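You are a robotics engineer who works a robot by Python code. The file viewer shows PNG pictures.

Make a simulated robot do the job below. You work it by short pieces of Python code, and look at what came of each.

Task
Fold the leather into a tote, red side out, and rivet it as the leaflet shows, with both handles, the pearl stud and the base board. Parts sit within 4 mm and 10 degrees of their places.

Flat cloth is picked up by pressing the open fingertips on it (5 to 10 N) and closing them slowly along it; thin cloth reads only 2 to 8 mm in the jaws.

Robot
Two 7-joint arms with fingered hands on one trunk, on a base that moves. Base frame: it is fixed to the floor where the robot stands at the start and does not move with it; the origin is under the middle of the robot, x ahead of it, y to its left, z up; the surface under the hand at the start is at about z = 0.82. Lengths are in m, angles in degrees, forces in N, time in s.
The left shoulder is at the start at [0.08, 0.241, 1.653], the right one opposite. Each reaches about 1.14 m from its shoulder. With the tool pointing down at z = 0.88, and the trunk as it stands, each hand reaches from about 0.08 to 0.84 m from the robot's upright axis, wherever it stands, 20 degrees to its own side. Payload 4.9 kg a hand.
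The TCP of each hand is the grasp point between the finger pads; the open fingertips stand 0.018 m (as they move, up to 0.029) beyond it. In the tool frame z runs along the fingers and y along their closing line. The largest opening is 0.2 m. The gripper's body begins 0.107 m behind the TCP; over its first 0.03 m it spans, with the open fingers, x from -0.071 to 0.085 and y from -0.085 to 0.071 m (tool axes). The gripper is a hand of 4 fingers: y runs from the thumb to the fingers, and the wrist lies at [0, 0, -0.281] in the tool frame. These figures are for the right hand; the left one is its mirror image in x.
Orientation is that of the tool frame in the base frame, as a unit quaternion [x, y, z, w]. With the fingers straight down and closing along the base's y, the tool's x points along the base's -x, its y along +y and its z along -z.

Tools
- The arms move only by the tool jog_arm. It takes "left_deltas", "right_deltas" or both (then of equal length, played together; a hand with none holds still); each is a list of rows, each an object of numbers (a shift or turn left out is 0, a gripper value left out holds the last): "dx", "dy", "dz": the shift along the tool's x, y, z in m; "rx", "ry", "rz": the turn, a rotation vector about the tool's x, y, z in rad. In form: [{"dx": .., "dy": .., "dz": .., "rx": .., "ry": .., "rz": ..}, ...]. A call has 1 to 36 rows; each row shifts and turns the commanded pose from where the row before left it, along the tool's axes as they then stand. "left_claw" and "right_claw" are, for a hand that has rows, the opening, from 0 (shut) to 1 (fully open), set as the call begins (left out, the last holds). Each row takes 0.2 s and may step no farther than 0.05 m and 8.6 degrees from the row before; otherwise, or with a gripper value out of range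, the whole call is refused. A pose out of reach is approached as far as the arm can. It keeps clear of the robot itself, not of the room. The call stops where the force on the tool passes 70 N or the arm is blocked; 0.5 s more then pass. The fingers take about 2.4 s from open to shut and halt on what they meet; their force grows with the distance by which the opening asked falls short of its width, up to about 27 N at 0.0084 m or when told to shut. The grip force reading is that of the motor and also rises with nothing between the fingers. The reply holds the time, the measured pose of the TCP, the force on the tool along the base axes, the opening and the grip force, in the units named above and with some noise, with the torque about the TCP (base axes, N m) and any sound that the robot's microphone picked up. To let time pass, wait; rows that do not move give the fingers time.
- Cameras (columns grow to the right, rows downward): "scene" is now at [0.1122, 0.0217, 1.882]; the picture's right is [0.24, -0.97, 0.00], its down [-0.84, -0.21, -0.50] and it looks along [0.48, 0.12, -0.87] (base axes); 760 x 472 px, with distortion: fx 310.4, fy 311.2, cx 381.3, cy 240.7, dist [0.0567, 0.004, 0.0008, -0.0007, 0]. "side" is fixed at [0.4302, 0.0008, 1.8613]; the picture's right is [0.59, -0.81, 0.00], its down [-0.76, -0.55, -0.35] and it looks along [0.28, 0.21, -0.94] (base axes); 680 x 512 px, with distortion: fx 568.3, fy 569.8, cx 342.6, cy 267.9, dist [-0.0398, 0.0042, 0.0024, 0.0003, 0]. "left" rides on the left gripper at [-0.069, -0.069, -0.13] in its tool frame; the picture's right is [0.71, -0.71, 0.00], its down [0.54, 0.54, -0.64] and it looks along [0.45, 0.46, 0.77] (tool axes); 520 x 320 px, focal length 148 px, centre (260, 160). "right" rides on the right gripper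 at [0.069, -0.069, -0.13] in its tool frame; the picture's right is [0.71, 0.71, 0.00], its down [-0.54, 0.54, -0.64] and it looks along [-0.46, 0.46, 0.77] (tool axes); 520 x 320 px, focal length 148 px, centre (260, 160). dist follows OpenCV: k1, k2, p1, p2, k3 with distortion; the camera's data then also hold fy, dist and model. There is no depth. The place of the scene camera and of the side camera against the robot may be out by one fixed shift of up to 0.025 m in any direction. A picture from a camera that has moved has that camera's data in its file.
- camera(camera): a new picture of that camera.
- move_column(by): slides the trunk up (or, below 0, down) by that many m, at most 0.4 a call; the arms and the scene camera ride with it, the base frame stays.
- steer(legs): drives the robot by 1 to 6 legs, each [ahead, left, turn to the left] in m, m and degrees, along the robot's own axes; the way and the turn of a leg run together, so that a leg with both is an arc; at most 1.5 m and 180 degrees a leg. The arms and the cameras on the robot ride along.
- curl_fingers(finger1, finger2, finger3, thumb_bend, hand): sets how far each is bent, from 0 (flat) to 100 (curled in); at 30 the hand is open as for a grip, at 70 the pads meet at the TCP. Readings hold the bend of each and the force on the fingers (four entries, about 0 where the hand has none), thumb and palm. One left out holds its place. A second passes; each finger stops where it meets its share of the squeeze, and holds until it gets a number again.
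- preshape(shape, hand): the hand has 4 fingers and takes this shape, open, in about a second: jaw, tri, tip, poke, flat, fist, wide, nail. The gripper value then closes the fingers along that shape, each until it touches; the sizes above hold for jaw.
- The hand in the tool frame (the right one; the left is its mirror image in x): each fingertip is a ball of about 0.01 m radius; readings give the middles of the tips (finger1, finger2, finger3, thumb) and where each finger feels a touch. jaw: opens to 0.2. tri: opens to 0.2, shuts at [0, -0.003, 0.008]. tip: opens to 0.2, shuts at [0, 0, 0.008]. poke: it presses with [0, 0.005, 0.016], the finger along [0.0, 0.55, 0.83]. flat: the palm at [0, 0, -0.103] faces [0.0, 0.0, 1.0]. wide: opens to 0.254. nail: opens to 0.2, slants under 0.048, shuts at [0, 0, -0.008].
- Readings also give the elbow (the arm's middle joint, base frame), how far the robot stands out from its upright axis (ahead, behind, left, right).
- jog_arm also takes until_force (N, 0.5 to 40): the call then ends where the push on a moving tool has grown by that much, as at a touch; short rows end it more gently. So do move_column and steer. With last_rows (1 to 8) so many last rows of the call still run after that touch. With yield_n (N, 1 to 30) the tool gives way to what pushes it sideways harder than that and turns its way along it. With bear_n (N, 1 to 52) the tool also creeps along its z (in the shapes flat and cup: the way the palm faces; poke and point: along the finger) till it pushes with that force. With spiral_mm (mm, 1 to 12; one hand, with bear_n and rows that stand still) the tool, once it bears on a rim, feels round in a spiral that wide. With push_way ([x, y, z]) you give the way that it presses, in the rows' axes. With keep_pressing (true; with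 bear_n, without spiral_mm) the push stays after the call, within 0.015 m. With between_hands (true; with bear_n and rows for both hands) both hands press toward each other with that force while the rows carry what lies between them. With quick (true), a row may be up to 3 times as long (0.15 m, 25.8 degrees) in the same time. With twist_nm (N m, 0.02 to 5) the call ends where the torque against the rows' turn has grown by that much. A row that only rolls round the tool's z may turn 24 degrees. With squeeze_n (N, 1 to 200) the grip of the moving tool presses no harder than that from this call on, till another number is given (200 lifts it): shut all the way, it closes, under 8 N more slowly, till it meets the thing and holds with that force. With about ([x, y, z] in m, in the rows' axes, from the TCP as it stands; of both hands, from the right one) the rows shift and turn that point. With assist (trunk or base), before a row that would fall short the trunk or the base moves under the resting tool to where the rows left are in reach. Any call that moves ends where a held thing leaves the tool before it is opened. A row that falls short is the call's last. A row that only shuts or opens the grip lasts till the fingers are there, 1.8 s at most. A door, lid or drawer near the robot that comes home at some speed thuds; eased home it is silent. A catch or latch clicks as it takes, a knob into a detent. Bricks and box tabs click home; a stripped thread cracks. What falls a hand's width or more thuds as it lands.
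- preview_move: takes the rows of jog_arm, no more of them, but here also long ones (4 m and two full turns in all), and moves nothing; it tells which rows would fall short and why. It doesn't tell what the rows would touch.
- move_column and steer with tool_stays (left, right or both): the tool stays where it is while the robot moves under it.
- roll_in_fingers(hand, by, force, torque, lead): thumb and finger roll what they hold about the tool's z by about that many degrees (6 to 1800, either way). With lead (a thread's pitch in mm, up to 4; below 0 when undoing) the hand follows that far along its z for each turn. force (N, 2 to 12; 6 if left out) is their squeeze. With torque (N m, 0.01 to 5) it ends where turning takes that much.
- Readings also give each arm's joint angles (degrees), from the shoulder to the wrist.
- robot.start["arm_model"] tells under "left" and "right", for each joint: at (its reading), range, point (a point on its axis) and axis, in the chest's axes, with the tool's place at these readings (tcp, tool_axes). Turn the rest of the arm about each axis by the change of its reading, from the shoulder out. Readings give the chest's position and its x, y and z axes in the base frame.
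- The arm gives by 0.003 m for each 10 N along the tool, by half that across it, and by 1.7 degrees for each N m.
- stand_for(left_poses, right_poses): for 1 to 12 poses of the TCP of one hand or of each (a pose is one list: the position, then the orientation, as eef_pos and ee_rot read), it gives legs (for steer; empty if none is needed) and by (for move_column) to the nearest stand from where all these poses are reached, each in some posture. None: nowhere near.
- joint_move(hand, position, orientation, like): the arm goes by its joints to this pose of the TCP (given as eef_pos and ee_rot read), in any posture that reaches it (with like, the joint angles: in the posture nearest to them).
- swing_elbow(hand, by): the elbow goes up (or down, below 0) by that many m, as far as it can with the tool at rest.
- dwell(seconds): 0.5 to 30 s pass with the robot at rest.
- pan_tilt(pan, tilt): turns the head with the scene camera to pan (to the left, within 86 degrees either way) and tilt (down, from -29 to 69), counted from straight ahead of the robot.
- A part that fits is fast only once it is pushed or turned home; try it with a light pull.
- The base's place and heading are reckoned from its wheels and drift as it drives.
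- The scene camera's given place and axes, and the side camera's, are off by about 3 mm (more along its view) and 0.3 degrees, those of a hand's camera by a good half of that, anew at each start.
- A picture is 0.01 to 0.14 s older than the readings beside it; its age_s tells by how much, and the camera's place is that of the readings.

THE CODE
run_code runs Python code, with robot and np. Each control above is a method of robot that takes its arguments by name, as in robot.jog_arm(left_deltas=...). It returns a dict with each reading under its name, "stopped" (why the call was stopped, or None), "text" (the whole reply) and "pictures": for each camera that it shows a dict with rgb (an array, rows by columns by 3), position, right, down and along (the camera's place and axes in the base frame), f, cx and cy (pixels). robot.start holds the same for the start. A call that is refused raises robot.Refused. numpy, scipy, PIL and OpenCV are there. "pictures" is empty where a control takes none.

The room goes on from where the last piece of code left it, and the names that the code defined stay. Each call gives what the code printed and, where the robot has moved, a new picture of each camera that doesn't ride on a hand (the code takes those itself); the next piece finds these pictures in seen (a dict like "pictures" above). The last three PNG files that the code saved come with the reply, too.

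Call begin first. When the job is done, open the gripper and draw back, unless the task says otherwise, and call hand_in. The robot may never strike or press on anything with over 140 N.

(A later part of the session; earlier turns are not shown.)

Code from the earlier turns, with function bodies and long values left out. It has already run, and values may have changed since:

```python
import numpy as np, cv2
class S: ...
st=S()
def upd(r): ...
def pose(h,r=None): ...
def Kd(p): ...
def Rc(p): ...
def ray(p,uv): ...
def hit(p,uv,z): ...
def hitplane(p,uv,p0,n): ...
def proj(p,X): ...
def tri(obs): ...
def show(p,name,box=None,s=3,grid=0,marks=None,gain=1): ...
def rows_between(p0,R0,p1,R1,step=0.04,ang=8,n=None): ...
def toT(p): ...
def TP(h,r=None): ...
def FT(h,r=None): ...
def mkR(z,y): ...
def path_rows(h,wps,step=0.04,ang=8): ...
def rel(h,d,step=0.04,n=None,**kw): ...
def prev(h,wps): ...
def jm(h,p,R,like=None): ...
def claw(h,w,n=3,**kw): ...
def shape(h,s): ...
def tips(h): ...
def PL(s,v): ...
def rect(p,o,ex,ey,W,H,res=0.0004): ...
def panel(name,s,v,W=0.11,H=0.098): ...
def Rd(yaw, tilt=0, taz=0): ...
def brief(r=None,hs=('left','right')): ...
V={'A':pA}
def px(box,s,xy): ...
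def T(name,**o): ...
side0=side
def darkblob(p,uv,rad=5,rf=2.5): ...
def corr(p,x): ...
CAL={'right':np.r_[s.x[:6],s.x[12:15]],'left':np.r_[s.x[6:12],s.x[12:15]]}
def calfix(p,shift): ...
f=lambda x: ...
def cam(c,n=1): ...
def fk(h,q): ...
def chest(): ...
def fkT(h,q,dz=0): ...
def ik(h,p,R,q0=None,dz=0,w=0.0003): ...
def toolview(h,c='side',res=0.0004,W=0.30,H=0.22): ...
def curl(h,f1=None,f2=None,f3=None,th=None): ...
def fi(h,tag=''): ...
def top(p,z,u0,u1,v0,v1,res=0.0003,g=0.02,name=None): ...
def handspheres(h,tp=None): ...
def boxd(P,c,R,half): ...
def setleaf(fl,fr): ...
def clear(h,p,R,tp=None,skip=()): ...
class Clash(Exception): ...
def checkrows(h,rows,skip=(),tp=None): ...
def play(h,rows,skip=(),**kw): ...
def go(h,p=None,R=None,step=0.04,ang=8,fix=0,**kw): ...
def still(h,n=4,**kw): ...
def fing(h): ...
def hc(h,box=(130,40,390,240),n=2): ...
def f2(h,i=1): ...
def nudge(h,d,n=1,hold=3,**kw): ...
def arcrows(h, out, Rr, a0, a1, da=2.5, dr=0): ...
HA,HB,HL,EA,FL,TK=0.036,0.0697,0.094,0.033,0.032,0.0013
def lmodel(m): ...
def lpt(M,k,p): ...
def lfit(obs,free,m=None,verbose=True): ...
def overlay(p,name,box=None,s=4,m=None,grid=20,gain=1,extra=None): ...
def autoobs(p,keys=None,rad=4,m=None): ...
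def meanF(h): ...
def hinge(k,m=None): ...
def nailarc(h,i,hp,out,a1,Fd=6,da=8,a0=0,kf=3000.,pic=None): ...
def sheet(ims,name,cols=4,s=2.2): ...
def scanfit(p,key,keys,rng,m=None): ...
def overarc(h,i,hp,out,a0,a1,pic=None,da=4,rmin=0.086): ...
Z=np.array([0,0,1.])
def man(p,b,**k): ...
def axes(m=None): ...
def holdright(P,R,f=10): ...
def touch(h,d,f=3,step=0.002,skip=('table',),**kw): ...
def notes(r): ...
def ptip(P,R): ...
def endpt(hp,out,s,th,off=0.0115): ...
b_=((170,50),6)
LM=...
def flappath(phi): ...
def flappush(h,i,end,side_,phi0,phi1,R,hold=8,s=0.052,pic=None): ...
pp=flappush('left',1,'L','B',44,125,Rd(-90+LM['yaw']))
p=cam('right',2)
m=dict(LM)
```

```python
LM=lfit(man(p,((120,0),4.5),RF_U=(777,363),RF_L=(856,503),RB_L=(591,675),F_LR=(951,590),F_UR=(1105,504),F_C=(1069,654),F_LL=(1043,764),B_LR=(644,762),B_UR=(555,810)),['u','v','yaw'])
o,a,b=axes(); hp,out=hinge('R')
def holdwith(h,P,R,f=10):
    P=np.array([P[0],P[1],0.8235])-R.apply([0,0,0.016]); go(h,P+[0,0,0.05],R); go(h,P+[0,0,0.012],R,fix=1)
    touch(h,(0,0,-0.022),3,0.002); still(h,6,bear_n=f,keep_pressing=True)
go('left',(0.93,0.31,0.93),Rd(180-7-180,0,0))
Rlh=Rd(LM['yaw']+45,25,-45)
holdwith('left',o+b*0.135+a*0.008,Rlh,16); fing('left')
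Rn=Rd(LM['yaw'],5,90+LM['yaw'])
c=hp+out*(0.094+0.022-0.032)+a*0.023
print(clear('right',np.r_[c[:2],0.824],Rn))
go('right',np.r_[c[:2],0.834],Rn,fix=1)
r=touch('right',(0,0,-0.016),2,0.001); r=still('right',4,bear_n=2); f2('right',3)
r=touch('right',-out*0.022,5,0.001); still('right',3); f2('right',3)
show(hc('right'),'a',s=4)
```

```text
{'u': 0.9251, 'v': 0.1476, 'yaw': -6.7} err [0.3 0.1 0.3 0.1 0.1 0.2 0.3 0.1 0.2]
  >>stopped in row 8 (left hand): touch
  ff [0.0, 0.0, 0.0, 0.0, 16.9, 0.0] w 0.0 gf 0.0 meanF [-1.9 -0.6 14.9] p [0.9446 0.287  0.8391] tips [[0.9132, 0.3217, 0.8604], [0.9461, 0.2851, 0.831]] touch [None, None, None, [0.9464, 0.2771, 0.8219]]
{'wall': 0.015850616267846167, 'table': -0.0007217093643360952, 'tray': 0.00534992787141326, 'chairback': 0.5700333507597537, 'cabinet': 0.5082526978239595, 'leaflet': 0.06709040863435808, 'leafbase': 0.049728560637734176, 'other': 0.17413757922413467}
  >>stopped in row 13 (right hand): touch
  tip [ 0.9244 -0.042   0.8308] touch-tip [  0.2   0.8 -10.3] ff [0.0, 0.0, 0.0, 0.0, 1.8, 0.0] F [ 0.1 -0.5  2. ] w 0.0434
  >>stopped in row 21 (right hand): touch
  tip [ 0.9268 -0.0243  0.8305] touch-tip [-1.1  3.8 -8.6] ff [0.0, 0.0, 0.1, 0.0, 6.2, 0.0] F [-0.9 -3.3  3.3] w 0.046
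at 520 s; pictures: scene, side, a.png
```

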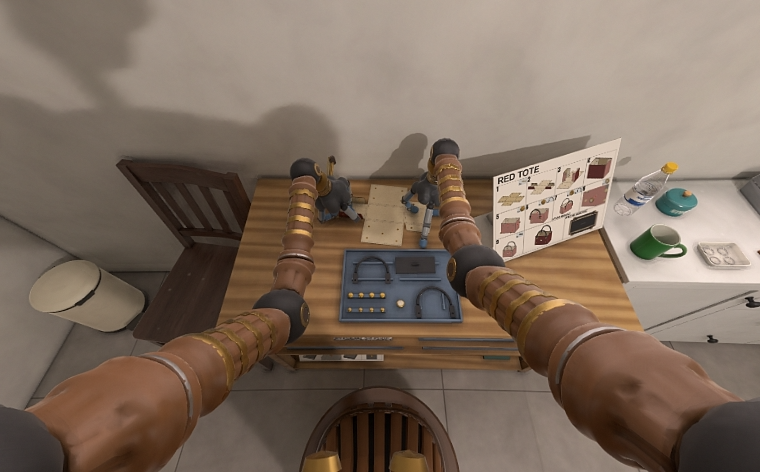

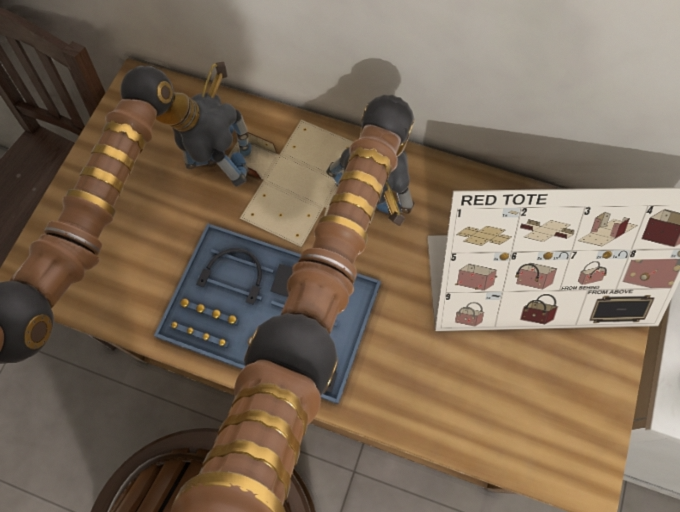

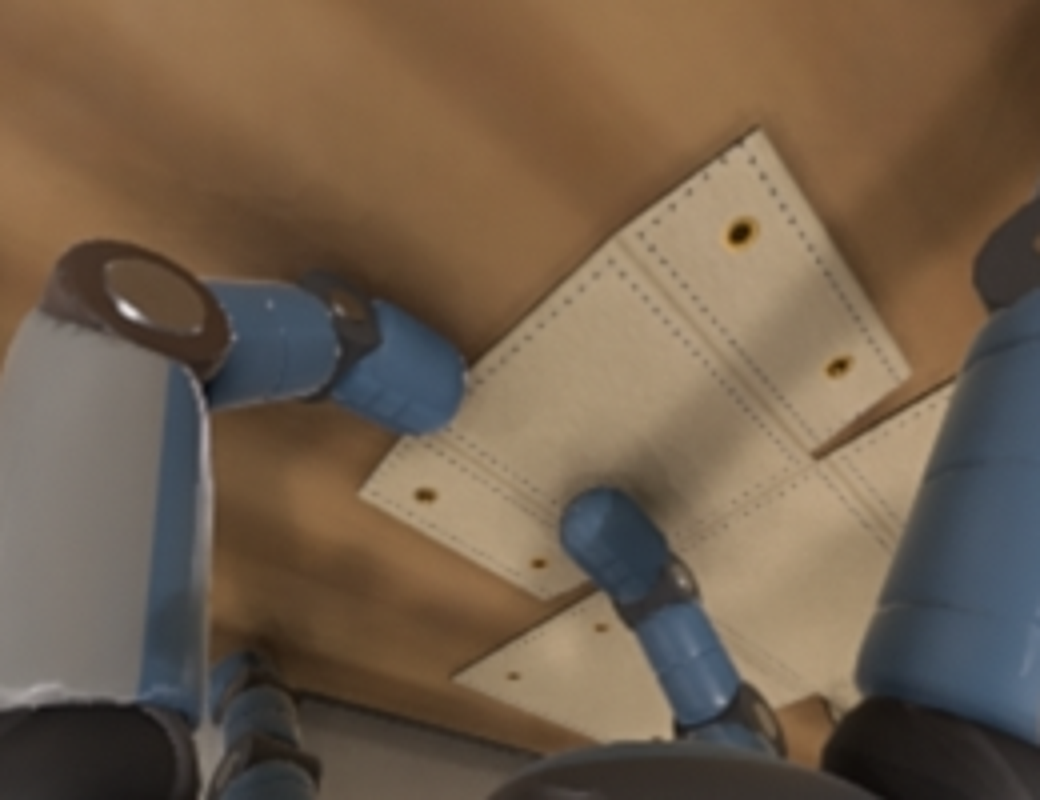

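```python
nudge('right',-out*0.001+Z*0.0012)
a_=nailarc('right',3,hp,out,30,da=10)
fi('right'); curl('right',f3=25); fi('right'); still('right',3); f2('right',3)
a_=nailarc('right',3,hp,out,90,da=10,a0=30)
print(clear('right',*TP('right')))
```

```text
a 10 meas 8.8 r 0.0937 Fa 4.4 Fn -0.0 ff [0.0, 0.0, 0.0, 0.0, 4.8, 0.0]
a 20 meas 18.9 r 0.0920 Fa 6.8 Fn -0.5 ff [0.0, 0.0, 0.0, 0.0, 6.8, 0.0]
a 30 meas 29.3 r 0.0933 Fa 7.9 Fn -0.1 ff [0.0, 0.0, 0.0, 0.1, 7.7, 0.0]
 [[0.145, -0.0004, -0.0123], [-0.0002, 0.0307, -0.0073], [-0.1397, -0.0005, -0.008], [0.0, -0.0321, -0.0063]] [0.0, 66.0, 0.0, 56.0] 0.0428 0.0 [0.0, 0.0, 0.0, 0.1, 7.7, 0.0] nail
 [[0.145, -0.0004, -0.0123], [-0.0002, 0.0307, -0.0073], [-0.1321, 0.0006, -0.0014], [-0.0009, -0.0323, -0.0084]] [0.0, 66.0, 13.0, 56.0] 0.1334 4.0 [0.0, 0.0, 0.0, 0.0, 7.4, 0.1] fingers
  tip [ 0.929  -0.0128  0.8786] touch-tip [ -1.7   8.4 -10.1] ff [0.0, 0.1, 0.0, 0.0, 7.5, 0.0] F [-0.  -6.6  3.4] w 0.1334
a 40 meas 41.8 r 0.0930 Fa 6.6 Fn 0.3 ff [0.1, 0.1, 0.0, 0.1, 6.7, 0.0]
a 50 meas 52.8 r 0.0926 Fa 6.3 Fn 0.2 ff [0.1, 0.0, 0.0, 0.1, 6.2, 0.0]
a 60 meas 63.9 r 0.0939 Fa 2.7 Fn -0.2 ff [0.1, 0.1, 0.1, 0.0, 2.8, 0.0]
a 70 meas 73.4 r 0.0936 Fa 3.2 Fn 0.5 ff [0.0, 0.0, 0.1, 0.0, 3.1, 0.0]
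a 80 meas 84.3 r 0.0933 Fa 3.2 Fn 0.1 ff [0.1, 0.1, 0.0, 0.1, 3.8, 0.1]
a 90 meas 93.6 r 0.0940 Fa 1.9 Fn 0.0 ff [0.1, 0.0, 0.0, 0.0, 1.8, 0.0]
{'wall': 0.027946137636261463, 'table': 0.08175081187675697, 'tray': 0.07507584540971285, 'chairback': 0.4599239100002718, 'cabinet': 0.6191975330626196, 'leaflet': 0.1496594012646432, 'leafbase': 0.193275535777851, 'other': 0.07661545026089144}
at 538 s; pictures: scene, side
```

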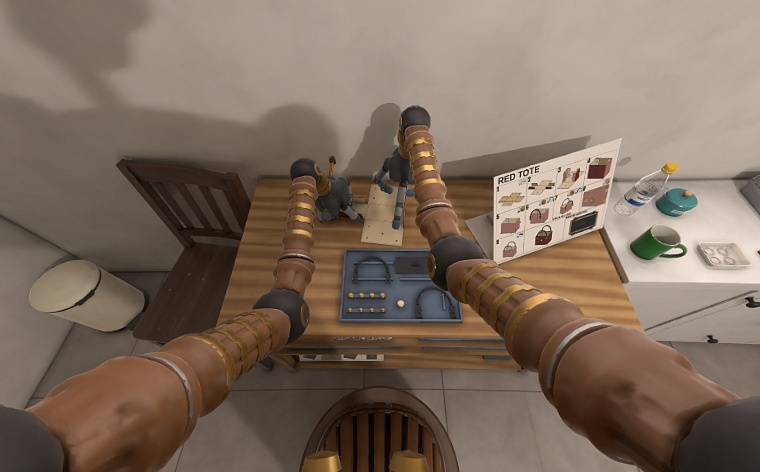

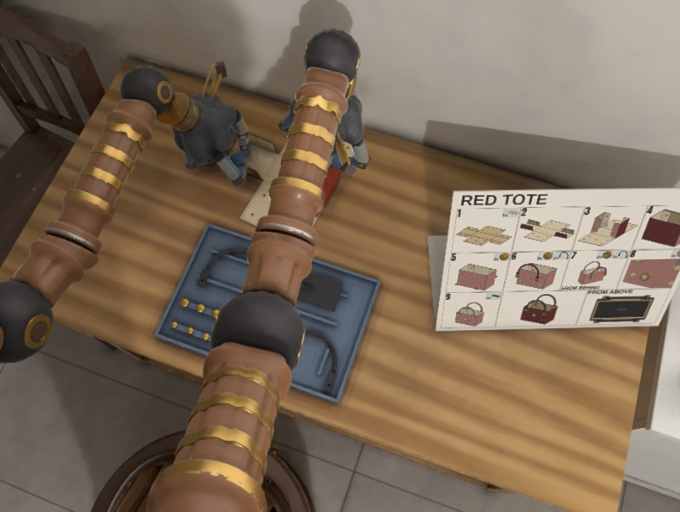

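```python
ims=[]; overarc('right',3,hp,out,93,121,pic=None); still('right',8)
play('right',arcrows('right',out,0.085,121,72,da=1.5)+[dict(dx=0)]*4)
p=cam('right',2); m=dict(LM); m['R']=90; overlay(p,'a',(150,40,400,230),4.5,m=m)
```

```text
a 97 meas 97.5 r 0.0942 Fa 3.0 ff [0.0, 0.0, 0.1, 0.0, 2.8, 0.0]
a 101 meas 102.1 r 0.0939 Fa 3.0 ff [0.0, 0.1, 0.0, 0.1, 3.3, 0.1]
a 105 meas 106.8 r 0.0937 Fa 3.5 ff [0.0, 0.0, 0.0, 0.1, 3.0, 0.1]
a 109 meas 109.5 r 0.0906 Fa 0.1 ff [0.1, 0.0, 0.1, 0.1, 0.1, 0.0]
a 113 meas 113.7 r 0.0889 Fa -0.1 ff [0.0, 0.0, 0.0, 0.0, 0.1, 0.1]
a 117 meas 118.8 r 0.0875 Fa 0.2 ff [0.1, 0.0, 0.0, 0.0, 0.0, 0.0]
a 121 meas 122.5 r 0.0856 Fa -0.1 ff [0.0, 0.0, 0.0, 0.0, 0.0, 0.1]
at 556 s; pictures: scene, side, a.png
```

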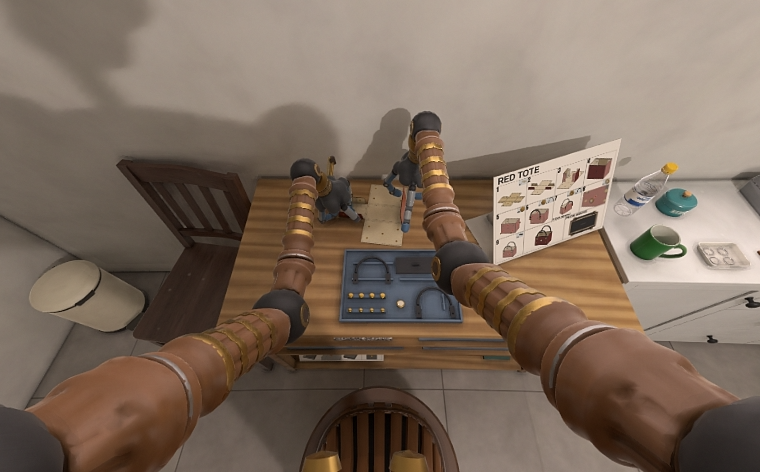

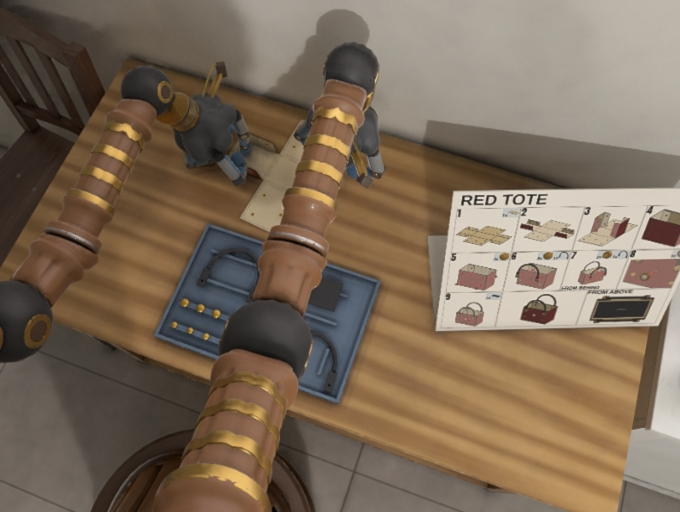

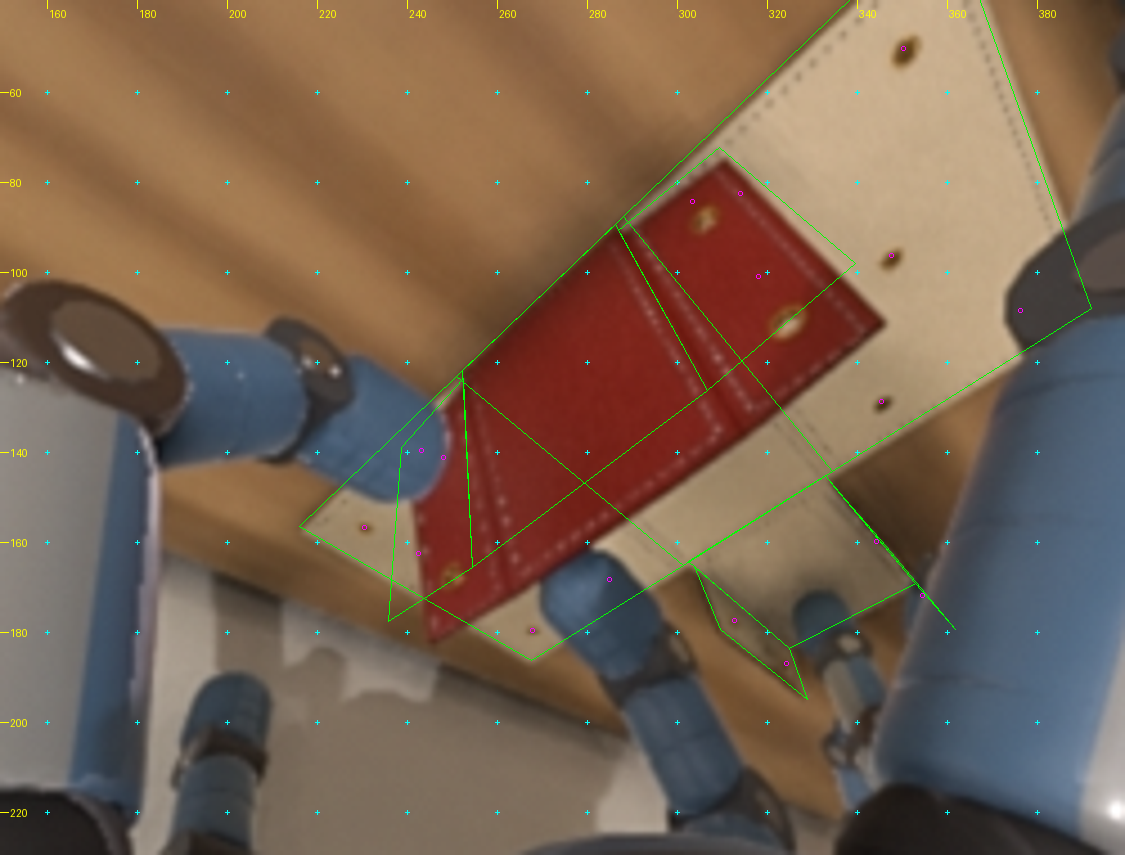

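```python
rel('right',(0,0,0.055),step=0.02)
go('right',(0.915,0.07,0.965),Rd(-90+LM['yaw']))
shape('right','tip'); claw('right',0.104,n=10)
p=cam('right',2); m=dict(LM); m['R']=98; overlay(p,'a',(150,20,400,210),4.5,m=m); print(clear('right',*TP('right')))
```

```text
{'wall': 0.0814628976188696, 'table': 0.12888964664353378, 'tray': 0.12930016368787187, 'chairback': 0.42582424489179854, 'cabinet': 0.5343851350703718, 'leaflet': 0.1057661867969561, 'leafbase': 0.15390083267579563, 'other': 0.044794678882404036}
at 565 s; pictures: scene, side, a.png
```

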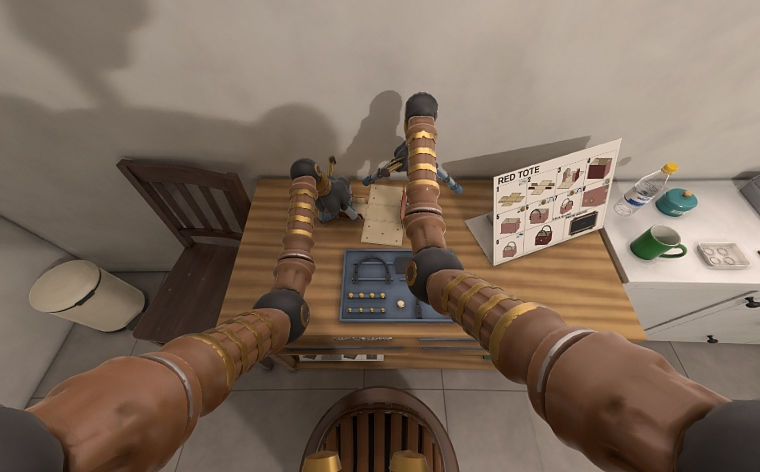

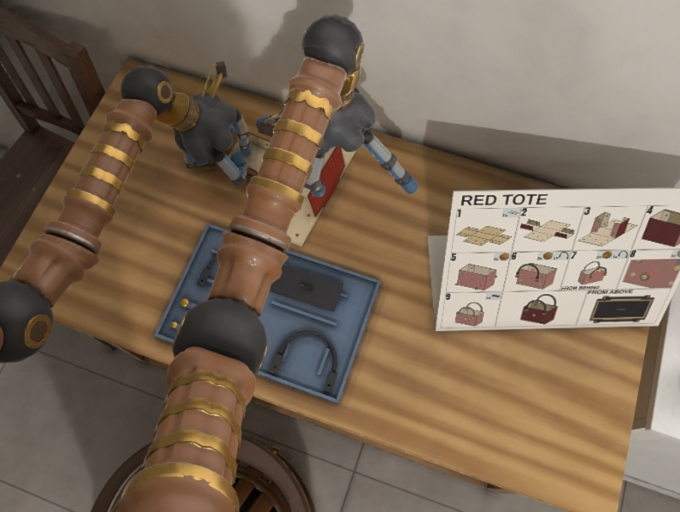

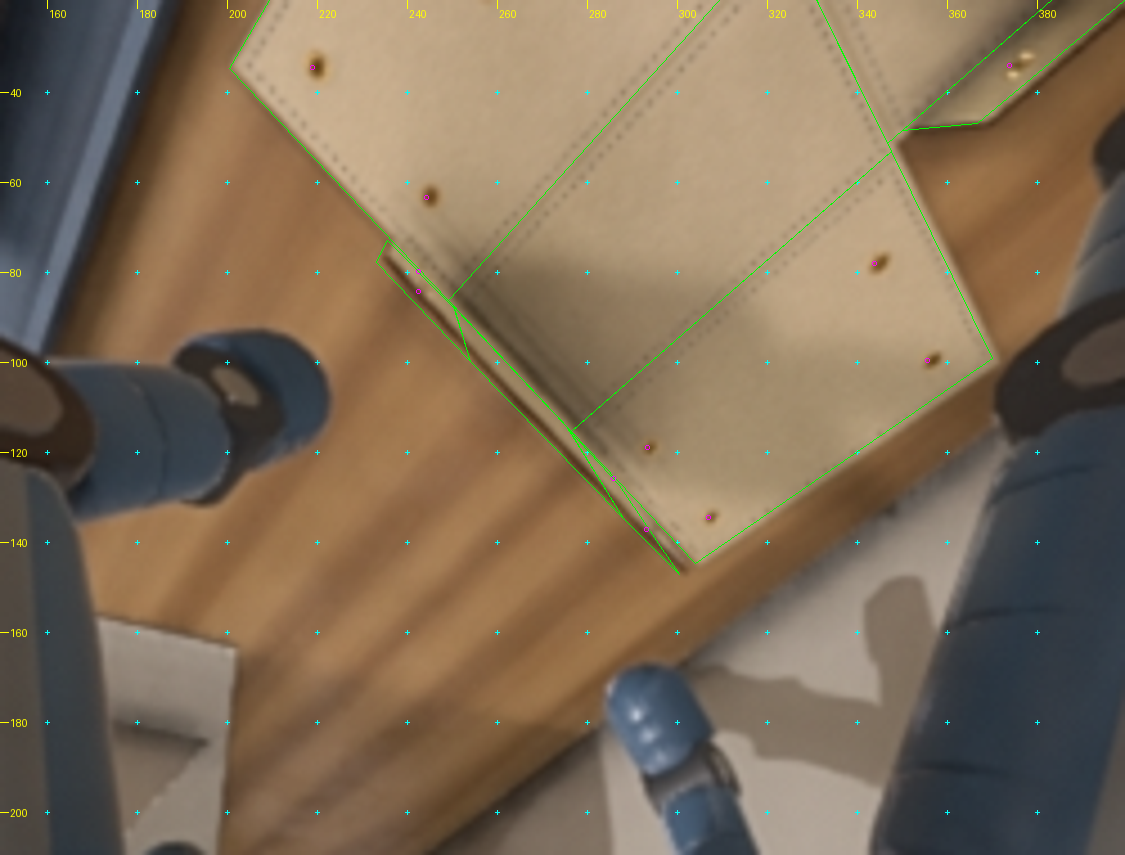

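```python
LM['R']=99
curl('right',f1=45)
c=hp+out*0.006; c[2]=0.898; Rq=Rd(-90+LM['yaw'])
go('right',c+[0,0,0.05],Rq,fix=1); go('right',c,Rq,fix=1,step=0.02)
ims=[]
for b_ in (58,63,66,69,72):
    curl('right',f1=b_); print(b_,st.r['right_fingertips'],st.r['right_finger forces'])
ims.append(hc('right'))
for b_ in (52,54.5):
    curl('right',f2=b_,th=b_); print(b_,st.r['right_fingertips'],st.r['right_finger forces']); ims.append(hc('right'))
sheet(ims,'a',3,2.3)
```

```text
58 [[0.0476, 0.0, 0.0088], [-0.0003, 0.0623, 0.0073], [-0.1462, -0.0002, -0.0133], [0.0002, -0.0618, 0.0081]] [0.0, 0.0, 0.0, 0.1, 0.0, 0.0]
63 [[0.0284, 0.0007, 0.0084], [-0.0003, 0.0623, 0.0073], [-0.1462, -0.0002, -0.0133], [0.0002, -0.0618, 0.0081]] [0.1, 0.0, 0.0, 0.1, 0.1, 0.0]
66 [[0.0217, 0.0, 0.0076], [-0.0003, 0.0623, 0.0073], [-0.1462, -0.0002, -0.0133], [0.0002, -0.0618, 0.0081]] [0.2, 0.2, 0.1, 0.1, 0.0, 0.1]
69 [[0.0099, -0.0006, 0.0081], [-0.0013, 0.0624, 0.0079], [-0.1462, -0.0002, -0.0133], [0.0002, -0.0618, 0.0081]] [1.9, 0.7, 0.0, 0.0, 0.8, 0.0]
72 [[-0.0007, 0.0009, 0.001], [-0.0013, 0.0624, 0.0079], [-0.1462, -0.0002, -0.0133], [0.0002, -0.0618, 0.0081]] [2.3, 1.1, 0.0, 0.0, 1.0, 0.1]
52 [[0.0073, -0.0015, 0.007], [-0.0009, 0.0596, 0.009], [-0.1462, -0.0002, -0.0133], [-0.0006, -0.0622, 0.0087]] [1.1, 0.5, 0.0, 0.1, 0.3, 0.0]
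54.5 [[0.0004, -0.0005, 0.0024], [0.0053, 0.0545, 0.0086], [-0.1462, -0.0002, -0.0133], [0.0001, -0.0623, 0.0094]] [0.6, 0.6, 0.1, 0.0, 0.0, 0.0]
at 578 s; pictures: scene, side, a.png
```

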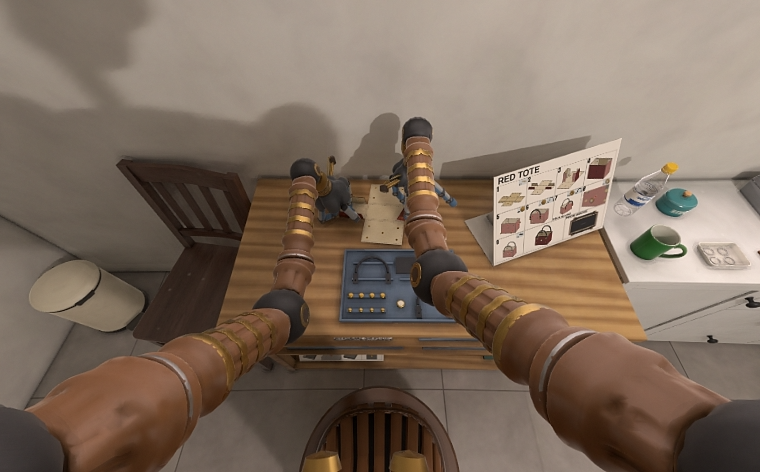

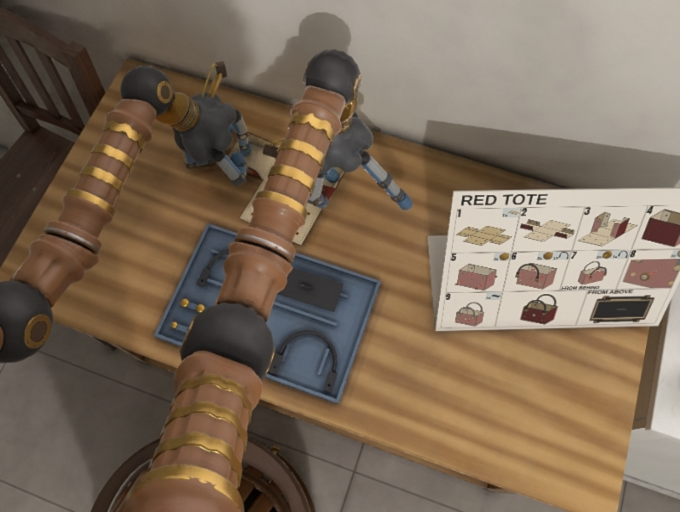

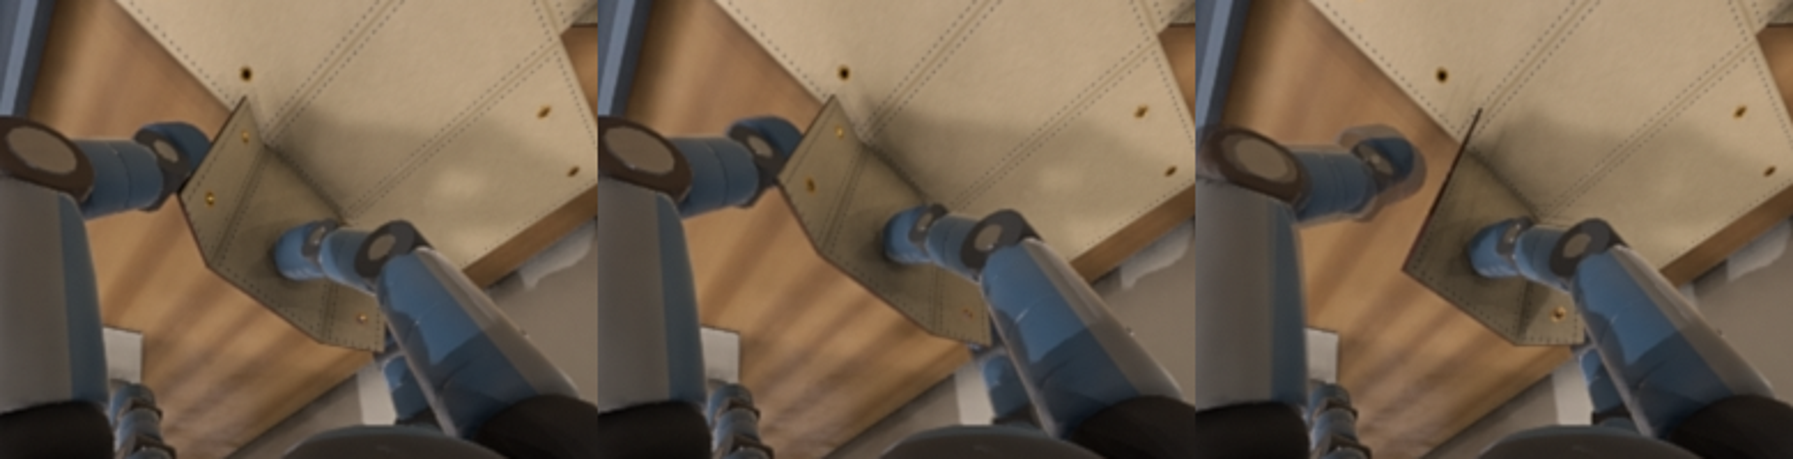

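```python
curl('right',f2=57); print(st.r['right_fingertips'],st.r['right_finger forces']); still('right',5); ims=[hc('right')]
curl('right',f2=48,th=48); curl('right',f1=62); ims.append(hc('right'))
rel('right',(0,0,0.06),step=0.02); shape('right','tip'); claw('right',0.15,n=6); upd(robot.dwell(seconds=2))
sheet(ims,'b',2,2.3)
p=cam('right',2); show(p,'a',(150,20,400,210),4.5,grid=20)
```

```text
[[-0.001, -0.0007, 0.0003], [0.0017, 0.0513, 0.0068], [-0.1462, -0.0002, -0.0133], [0.0001, -0.0496, 0.0083]] [0.0, 0.4, 0.0, 0.0, 0.0, 0.0]
at 590 s; pictures: scene, side, b.png, a.png
```

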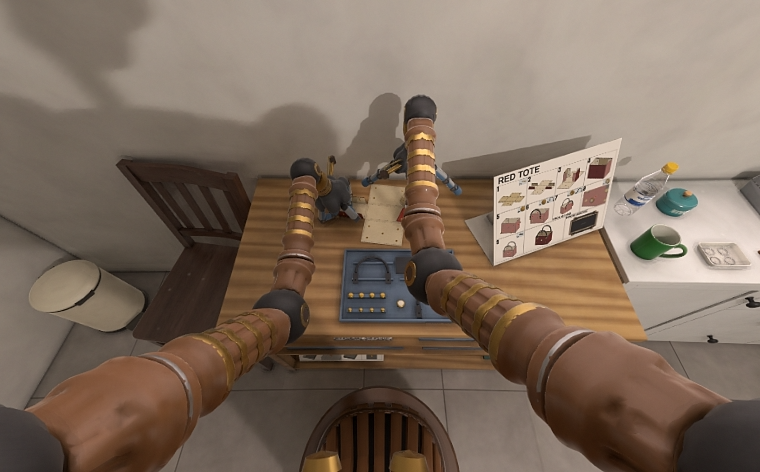

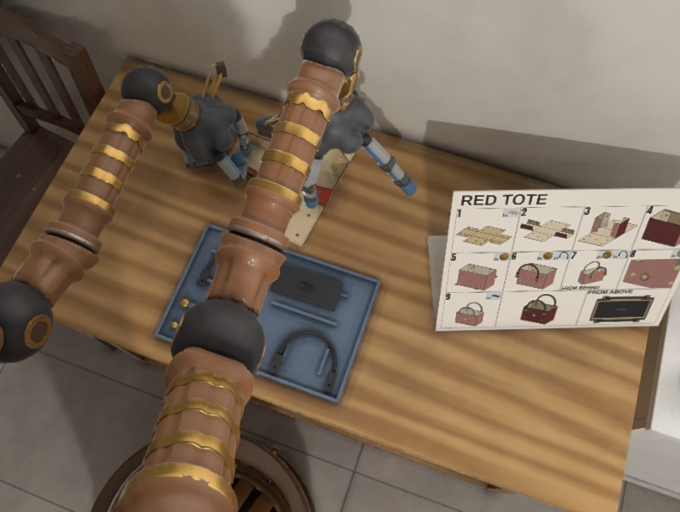

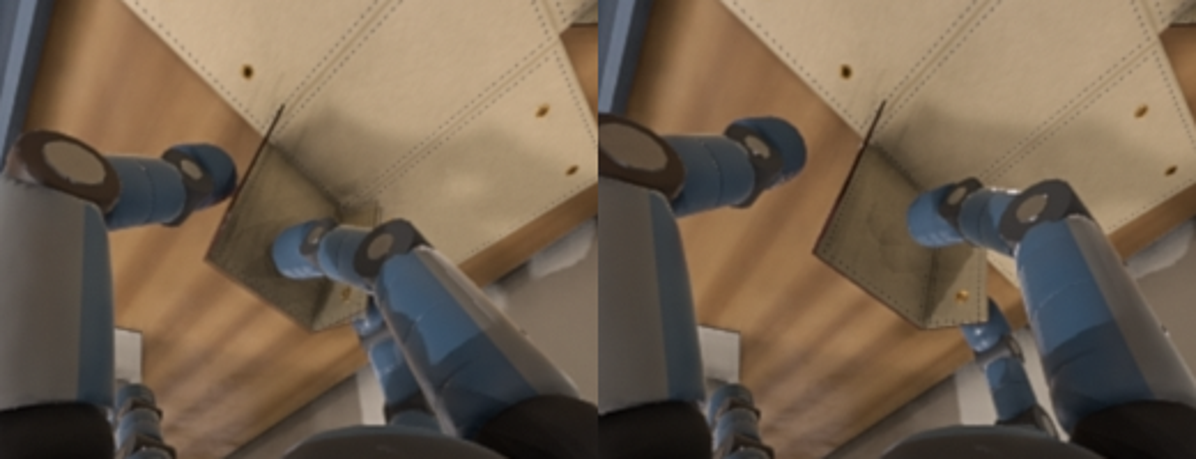

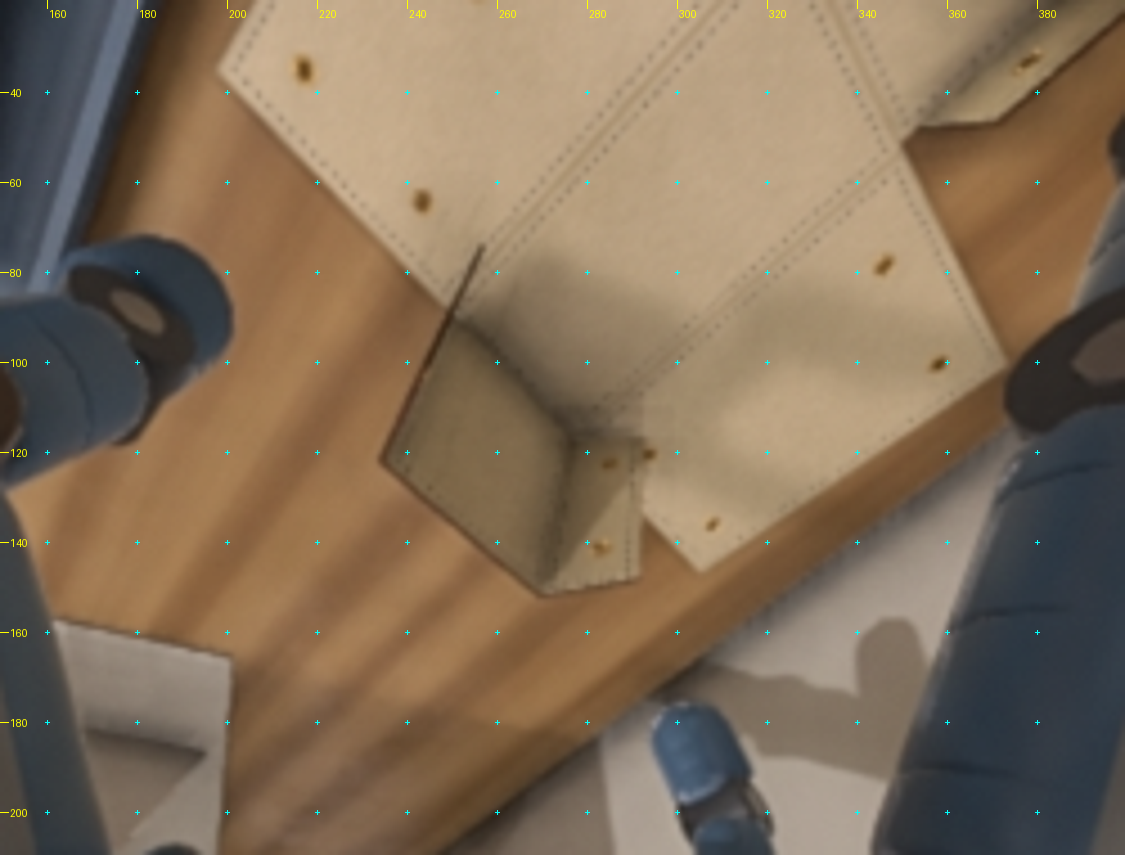

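```python
b_=((150,20),4.5); m=dict(LM); m.update(R=75,RF=75,RB=55)
LM=lfit(autoobs(p,['F_LR','F_UR','B_LL','B_UL','B_UR'])+man(p,b_,R_cF=(381,461),R_cB=(541,596),RB_cU=(638,580),RB_U=(602,547),RB_L=(609,464),RF_cL=(482,244)),['u','v','yaw','R','RB','RF'],m=m)
hp,out=hinge('R')
shape('right','poke'); shape('right','poke')
Rp=Rd(LM['yaw']-90)
th=LM['R']
go('right',ptip(endpt(hp,out,0.08,th+8)+[0,0,0.04],Rp),Rp,fix=1)
print(clear('right',*TP('right')))
play('right',path_rows('right',[(ptip(endpt(hp,out,0.08,t),Rp),Rp) for t in list(np.arange(th+8,9,-10))+[4]],step=0.005))
r=touch('right',(0,0,-0.008),2,0.001); still('right',8); fing('right')
rel('right',(0,0,0.085),step=0.01)
c=hp+out*0.052
go('right',[c[0],c[1],0.925],Rd(-90+LM['yaw']))
shape('right','tip'); claw('right',0.125,n=8)
go('right',[c[0],c[1],0.90],Rd(-90+LM['yaw']),fix=1)
p=cam('right',2); LM['R']=2; overlay(p,'a',(150,40,370,220),5)
```

```text
{'u': 0.9257, 'v': 0.149, 'yaw': -6.8, 'R': 76.1, 'RB': 60.9, 'RF': 74.3} err [0.1 0.2 0.  0.1 0.3 0.3 0.2 0.4 0.8 0.3 0.1]
{'wall': 0.06774668216460022, 'table': 0.11300037112243548, 'tray': 0.16299061885109423, 'chairback': 0.4586194703552803, 'cabinet': 0.5938733258686385, 'leaflet': 0.1451595618379945, 'leafbase': 0.2107440900975461, 'other': 0.08596947630677616}
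  >>stopped in row 8 (right hand): touch
  ff [0.0, 0.1, 0.0, 0.1, 0.0, 0.0] w 0.0 gf 0.0 meanF [-0.1  0.1 -0.1] p [0.9083 0.0019 0.8419] tips [[0.9425, -0.002, 0.8803], [0.9085, 0.0023, 0.8338]] touch []
at 614 s; pictures: scene, side, a.png
```

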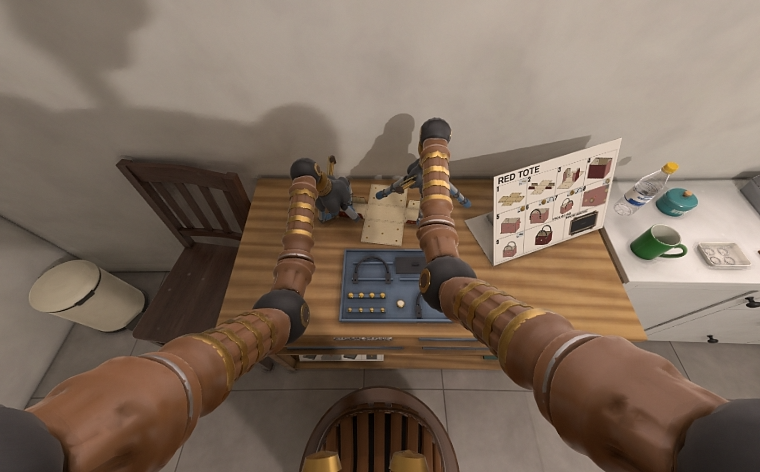

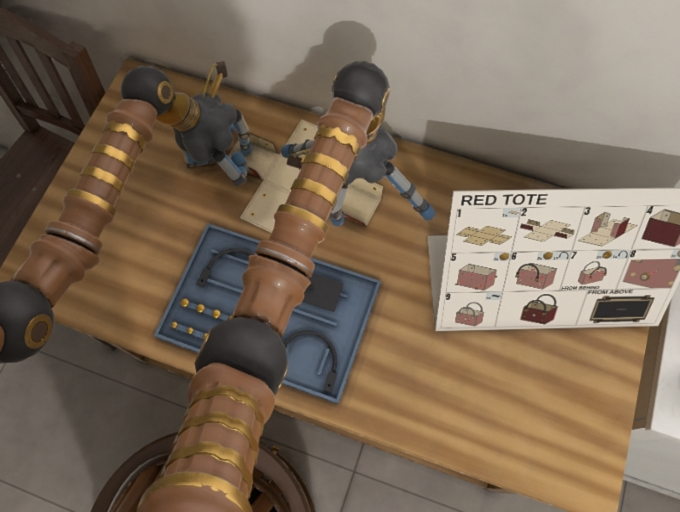

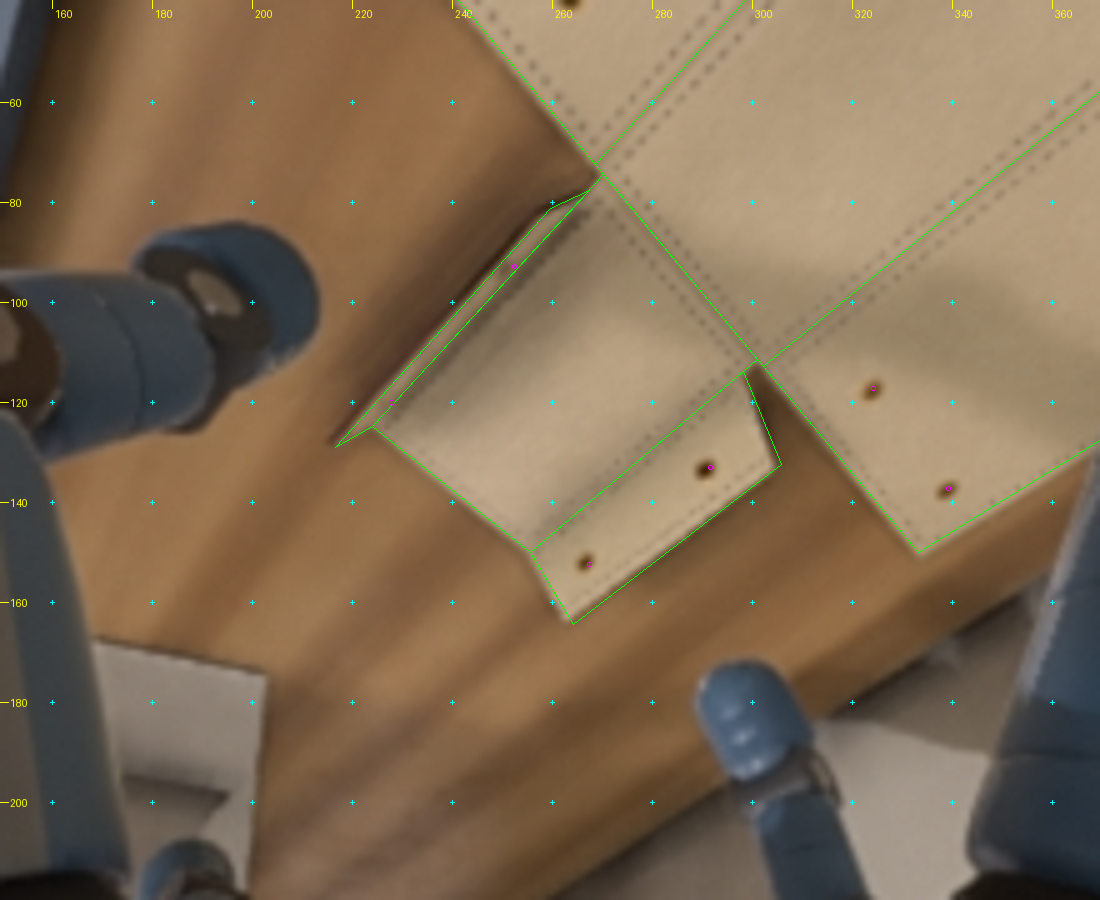

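```python
Rq=Rd(-90+LM['yaw'])
pp1=flappush('right',1,'R','B',60,126,Rq)
pp2=flappush('right',3,'R','F',72,126,Rq)
c=hp+out*0.052
go('right',[c[0],c[1],0.90],Rq,fix=1); still('right',8)
p=cam('right',2); m=dict(LM); m.update(RF=87,RB=87); overlay(p,'a',(150,40,370,220),5,m=m)
```

```text
tip [0.9349 0.0283 0.8501] touch-tip [-7.8  0.9 -4.9] ff [0.1, 0.8, 0.1, 0.0, 0.0, 0.0] F [ 0.6 -0.2 -0.1] w 0.1252
  tip [0.8871 0.0293 0.8495] touch-tip [ 5.6 -0.5 -5.4] ff [0.0, 0.1, 0.0, 0.0, 0.8, 0.1] F [-0.8 -0.2  0.3] w 0.1252
at 637 s; pictures: scene, side, a.png
```

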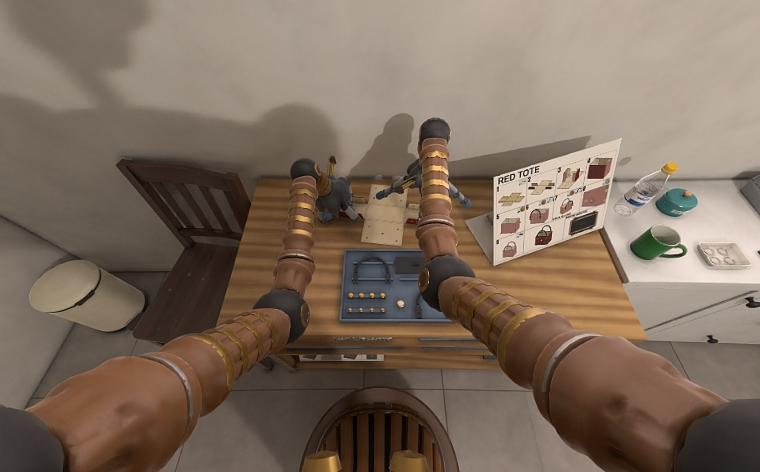

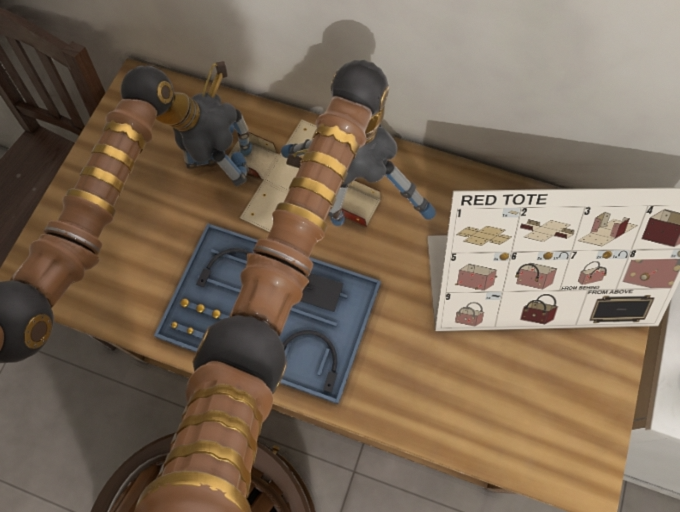

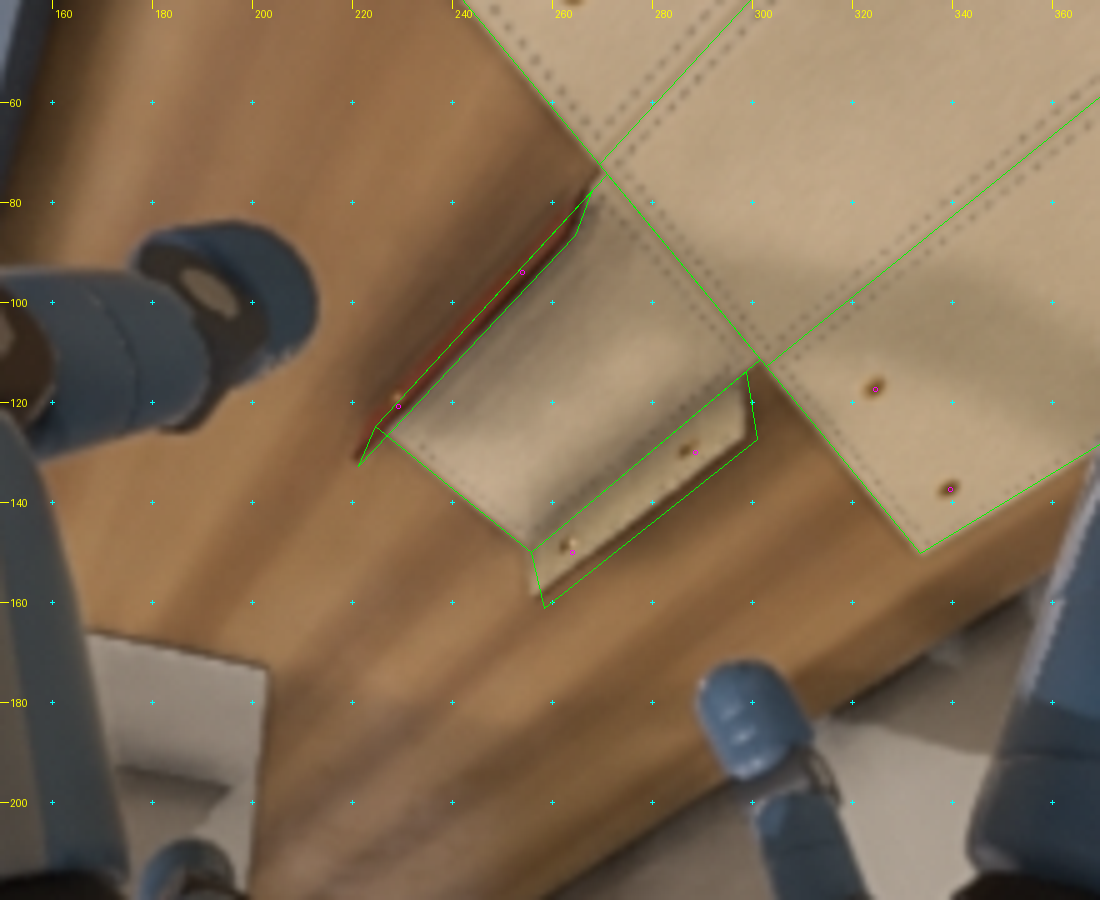

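```python
LM.update(RF=85,RB=93)
pe=corr(V['E'],CAL['right']); pf=corr(V['F'],CAL['right']); pg=corr(V['G'],CAL['right'])
for p_,nm in((pe,'E'),(pg,'G')):
    col=p_['rgb'][183:203,285:295].mean(1).round().astype(int)
    for i,c_ in enumerate(col): print(nm,183+i,c_,hit(p_,[(290,183+i)],0.82)[0][0].round(3))
pa_=corr(V['A'],CAL['right']);pb_=corr(V['B'],CAL['right']);pc_=corr(V['C'],CAL['right']);pd2=corr(V['D'],CAL['right'])
print('tray near right top',tri([(pd2,px((140,60),5,(150,207))),(pc_,px((120,0),4.5,(0,0)))])[0] if 0 else '')
print('tray far right top',tri([(pc_,px((120,0),4.5,(358,799))),(pd2,px((140,60),5,(325,731)))]))
print('tray far left top',tri([(pa_,px((100,0),4,(843,700))),(corr(side0,CAL['side']),(207,223))]))
rel('left',(0,0.0,0.05)); go('left',(0.85,0.45,0.95),Rd(38,25,-45))
```

```text
E 183 [165 136 103] 1.05
E 184 [163 134 100] 1.053
E 185 [163 134 101] 1.056
E 186 [160 132  98] 1.059
E 187 [152 123  90] 1.062
E 188 [136 105  74] 1.066
E 189 [118  87  57] 1.069
E 190 [107  77  48] 1.072
E 191 [100  71  44] 1.075
E 192 [94 67 42] 1.079
E 193 [91 65 40] 1.082
E 194 [90 66 44] 1.086
E 195 [87 67 49] 1.089
E 196 [66 52 39] 1.093
E 197 [56 47 37] 1.096
E 198 [65 57 48] 1.1
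E 199 [72 63 54] 1.104
E 200 [76 66 56] 1.108
E 201 [84 73 62] 1.111
E 202 [96 84 72] 1.115
G 183 [139 103  66] 1.063
G 184 [134  99  63] 1.066
G 185 [126  93  60] 1.069
G 186 [116  85  54] 1.072
G 187 [106  76  48] 1.076
G 188 [97 70 43] 1.079
G 189 [89 64 39] 1.082
G 190 [82 60 38] 1.085
G 191 [77 58 42] 1.089
G 192 [63 49 39] 1.092
G 193 [55 46 38] 1.096
G 194 [64 55 48] 1.099
G 195 [71 61 54] 1.103
G 196 [75 65 57] 1.106
G 197 [84 73 63] 1.11
G 198 [95 83 72] 1.114
G 199 [102  89  78] 1.117
G 200 [108  95  82] 1.121
G 201 [117 103  90] 1.125
G 202 [119 104  92] 1.129
tray near right top 
tray far right top (array([ 0.7732, -0.0805,  0.831 ]), [2.8692710733194833, 2.3221805162013376])
tray far left top (array([0.7669, 0.285 , 0.8353]), [0.16376597003296653, 0.16153626524194453])
at 640 s; pictures: scene, side
```

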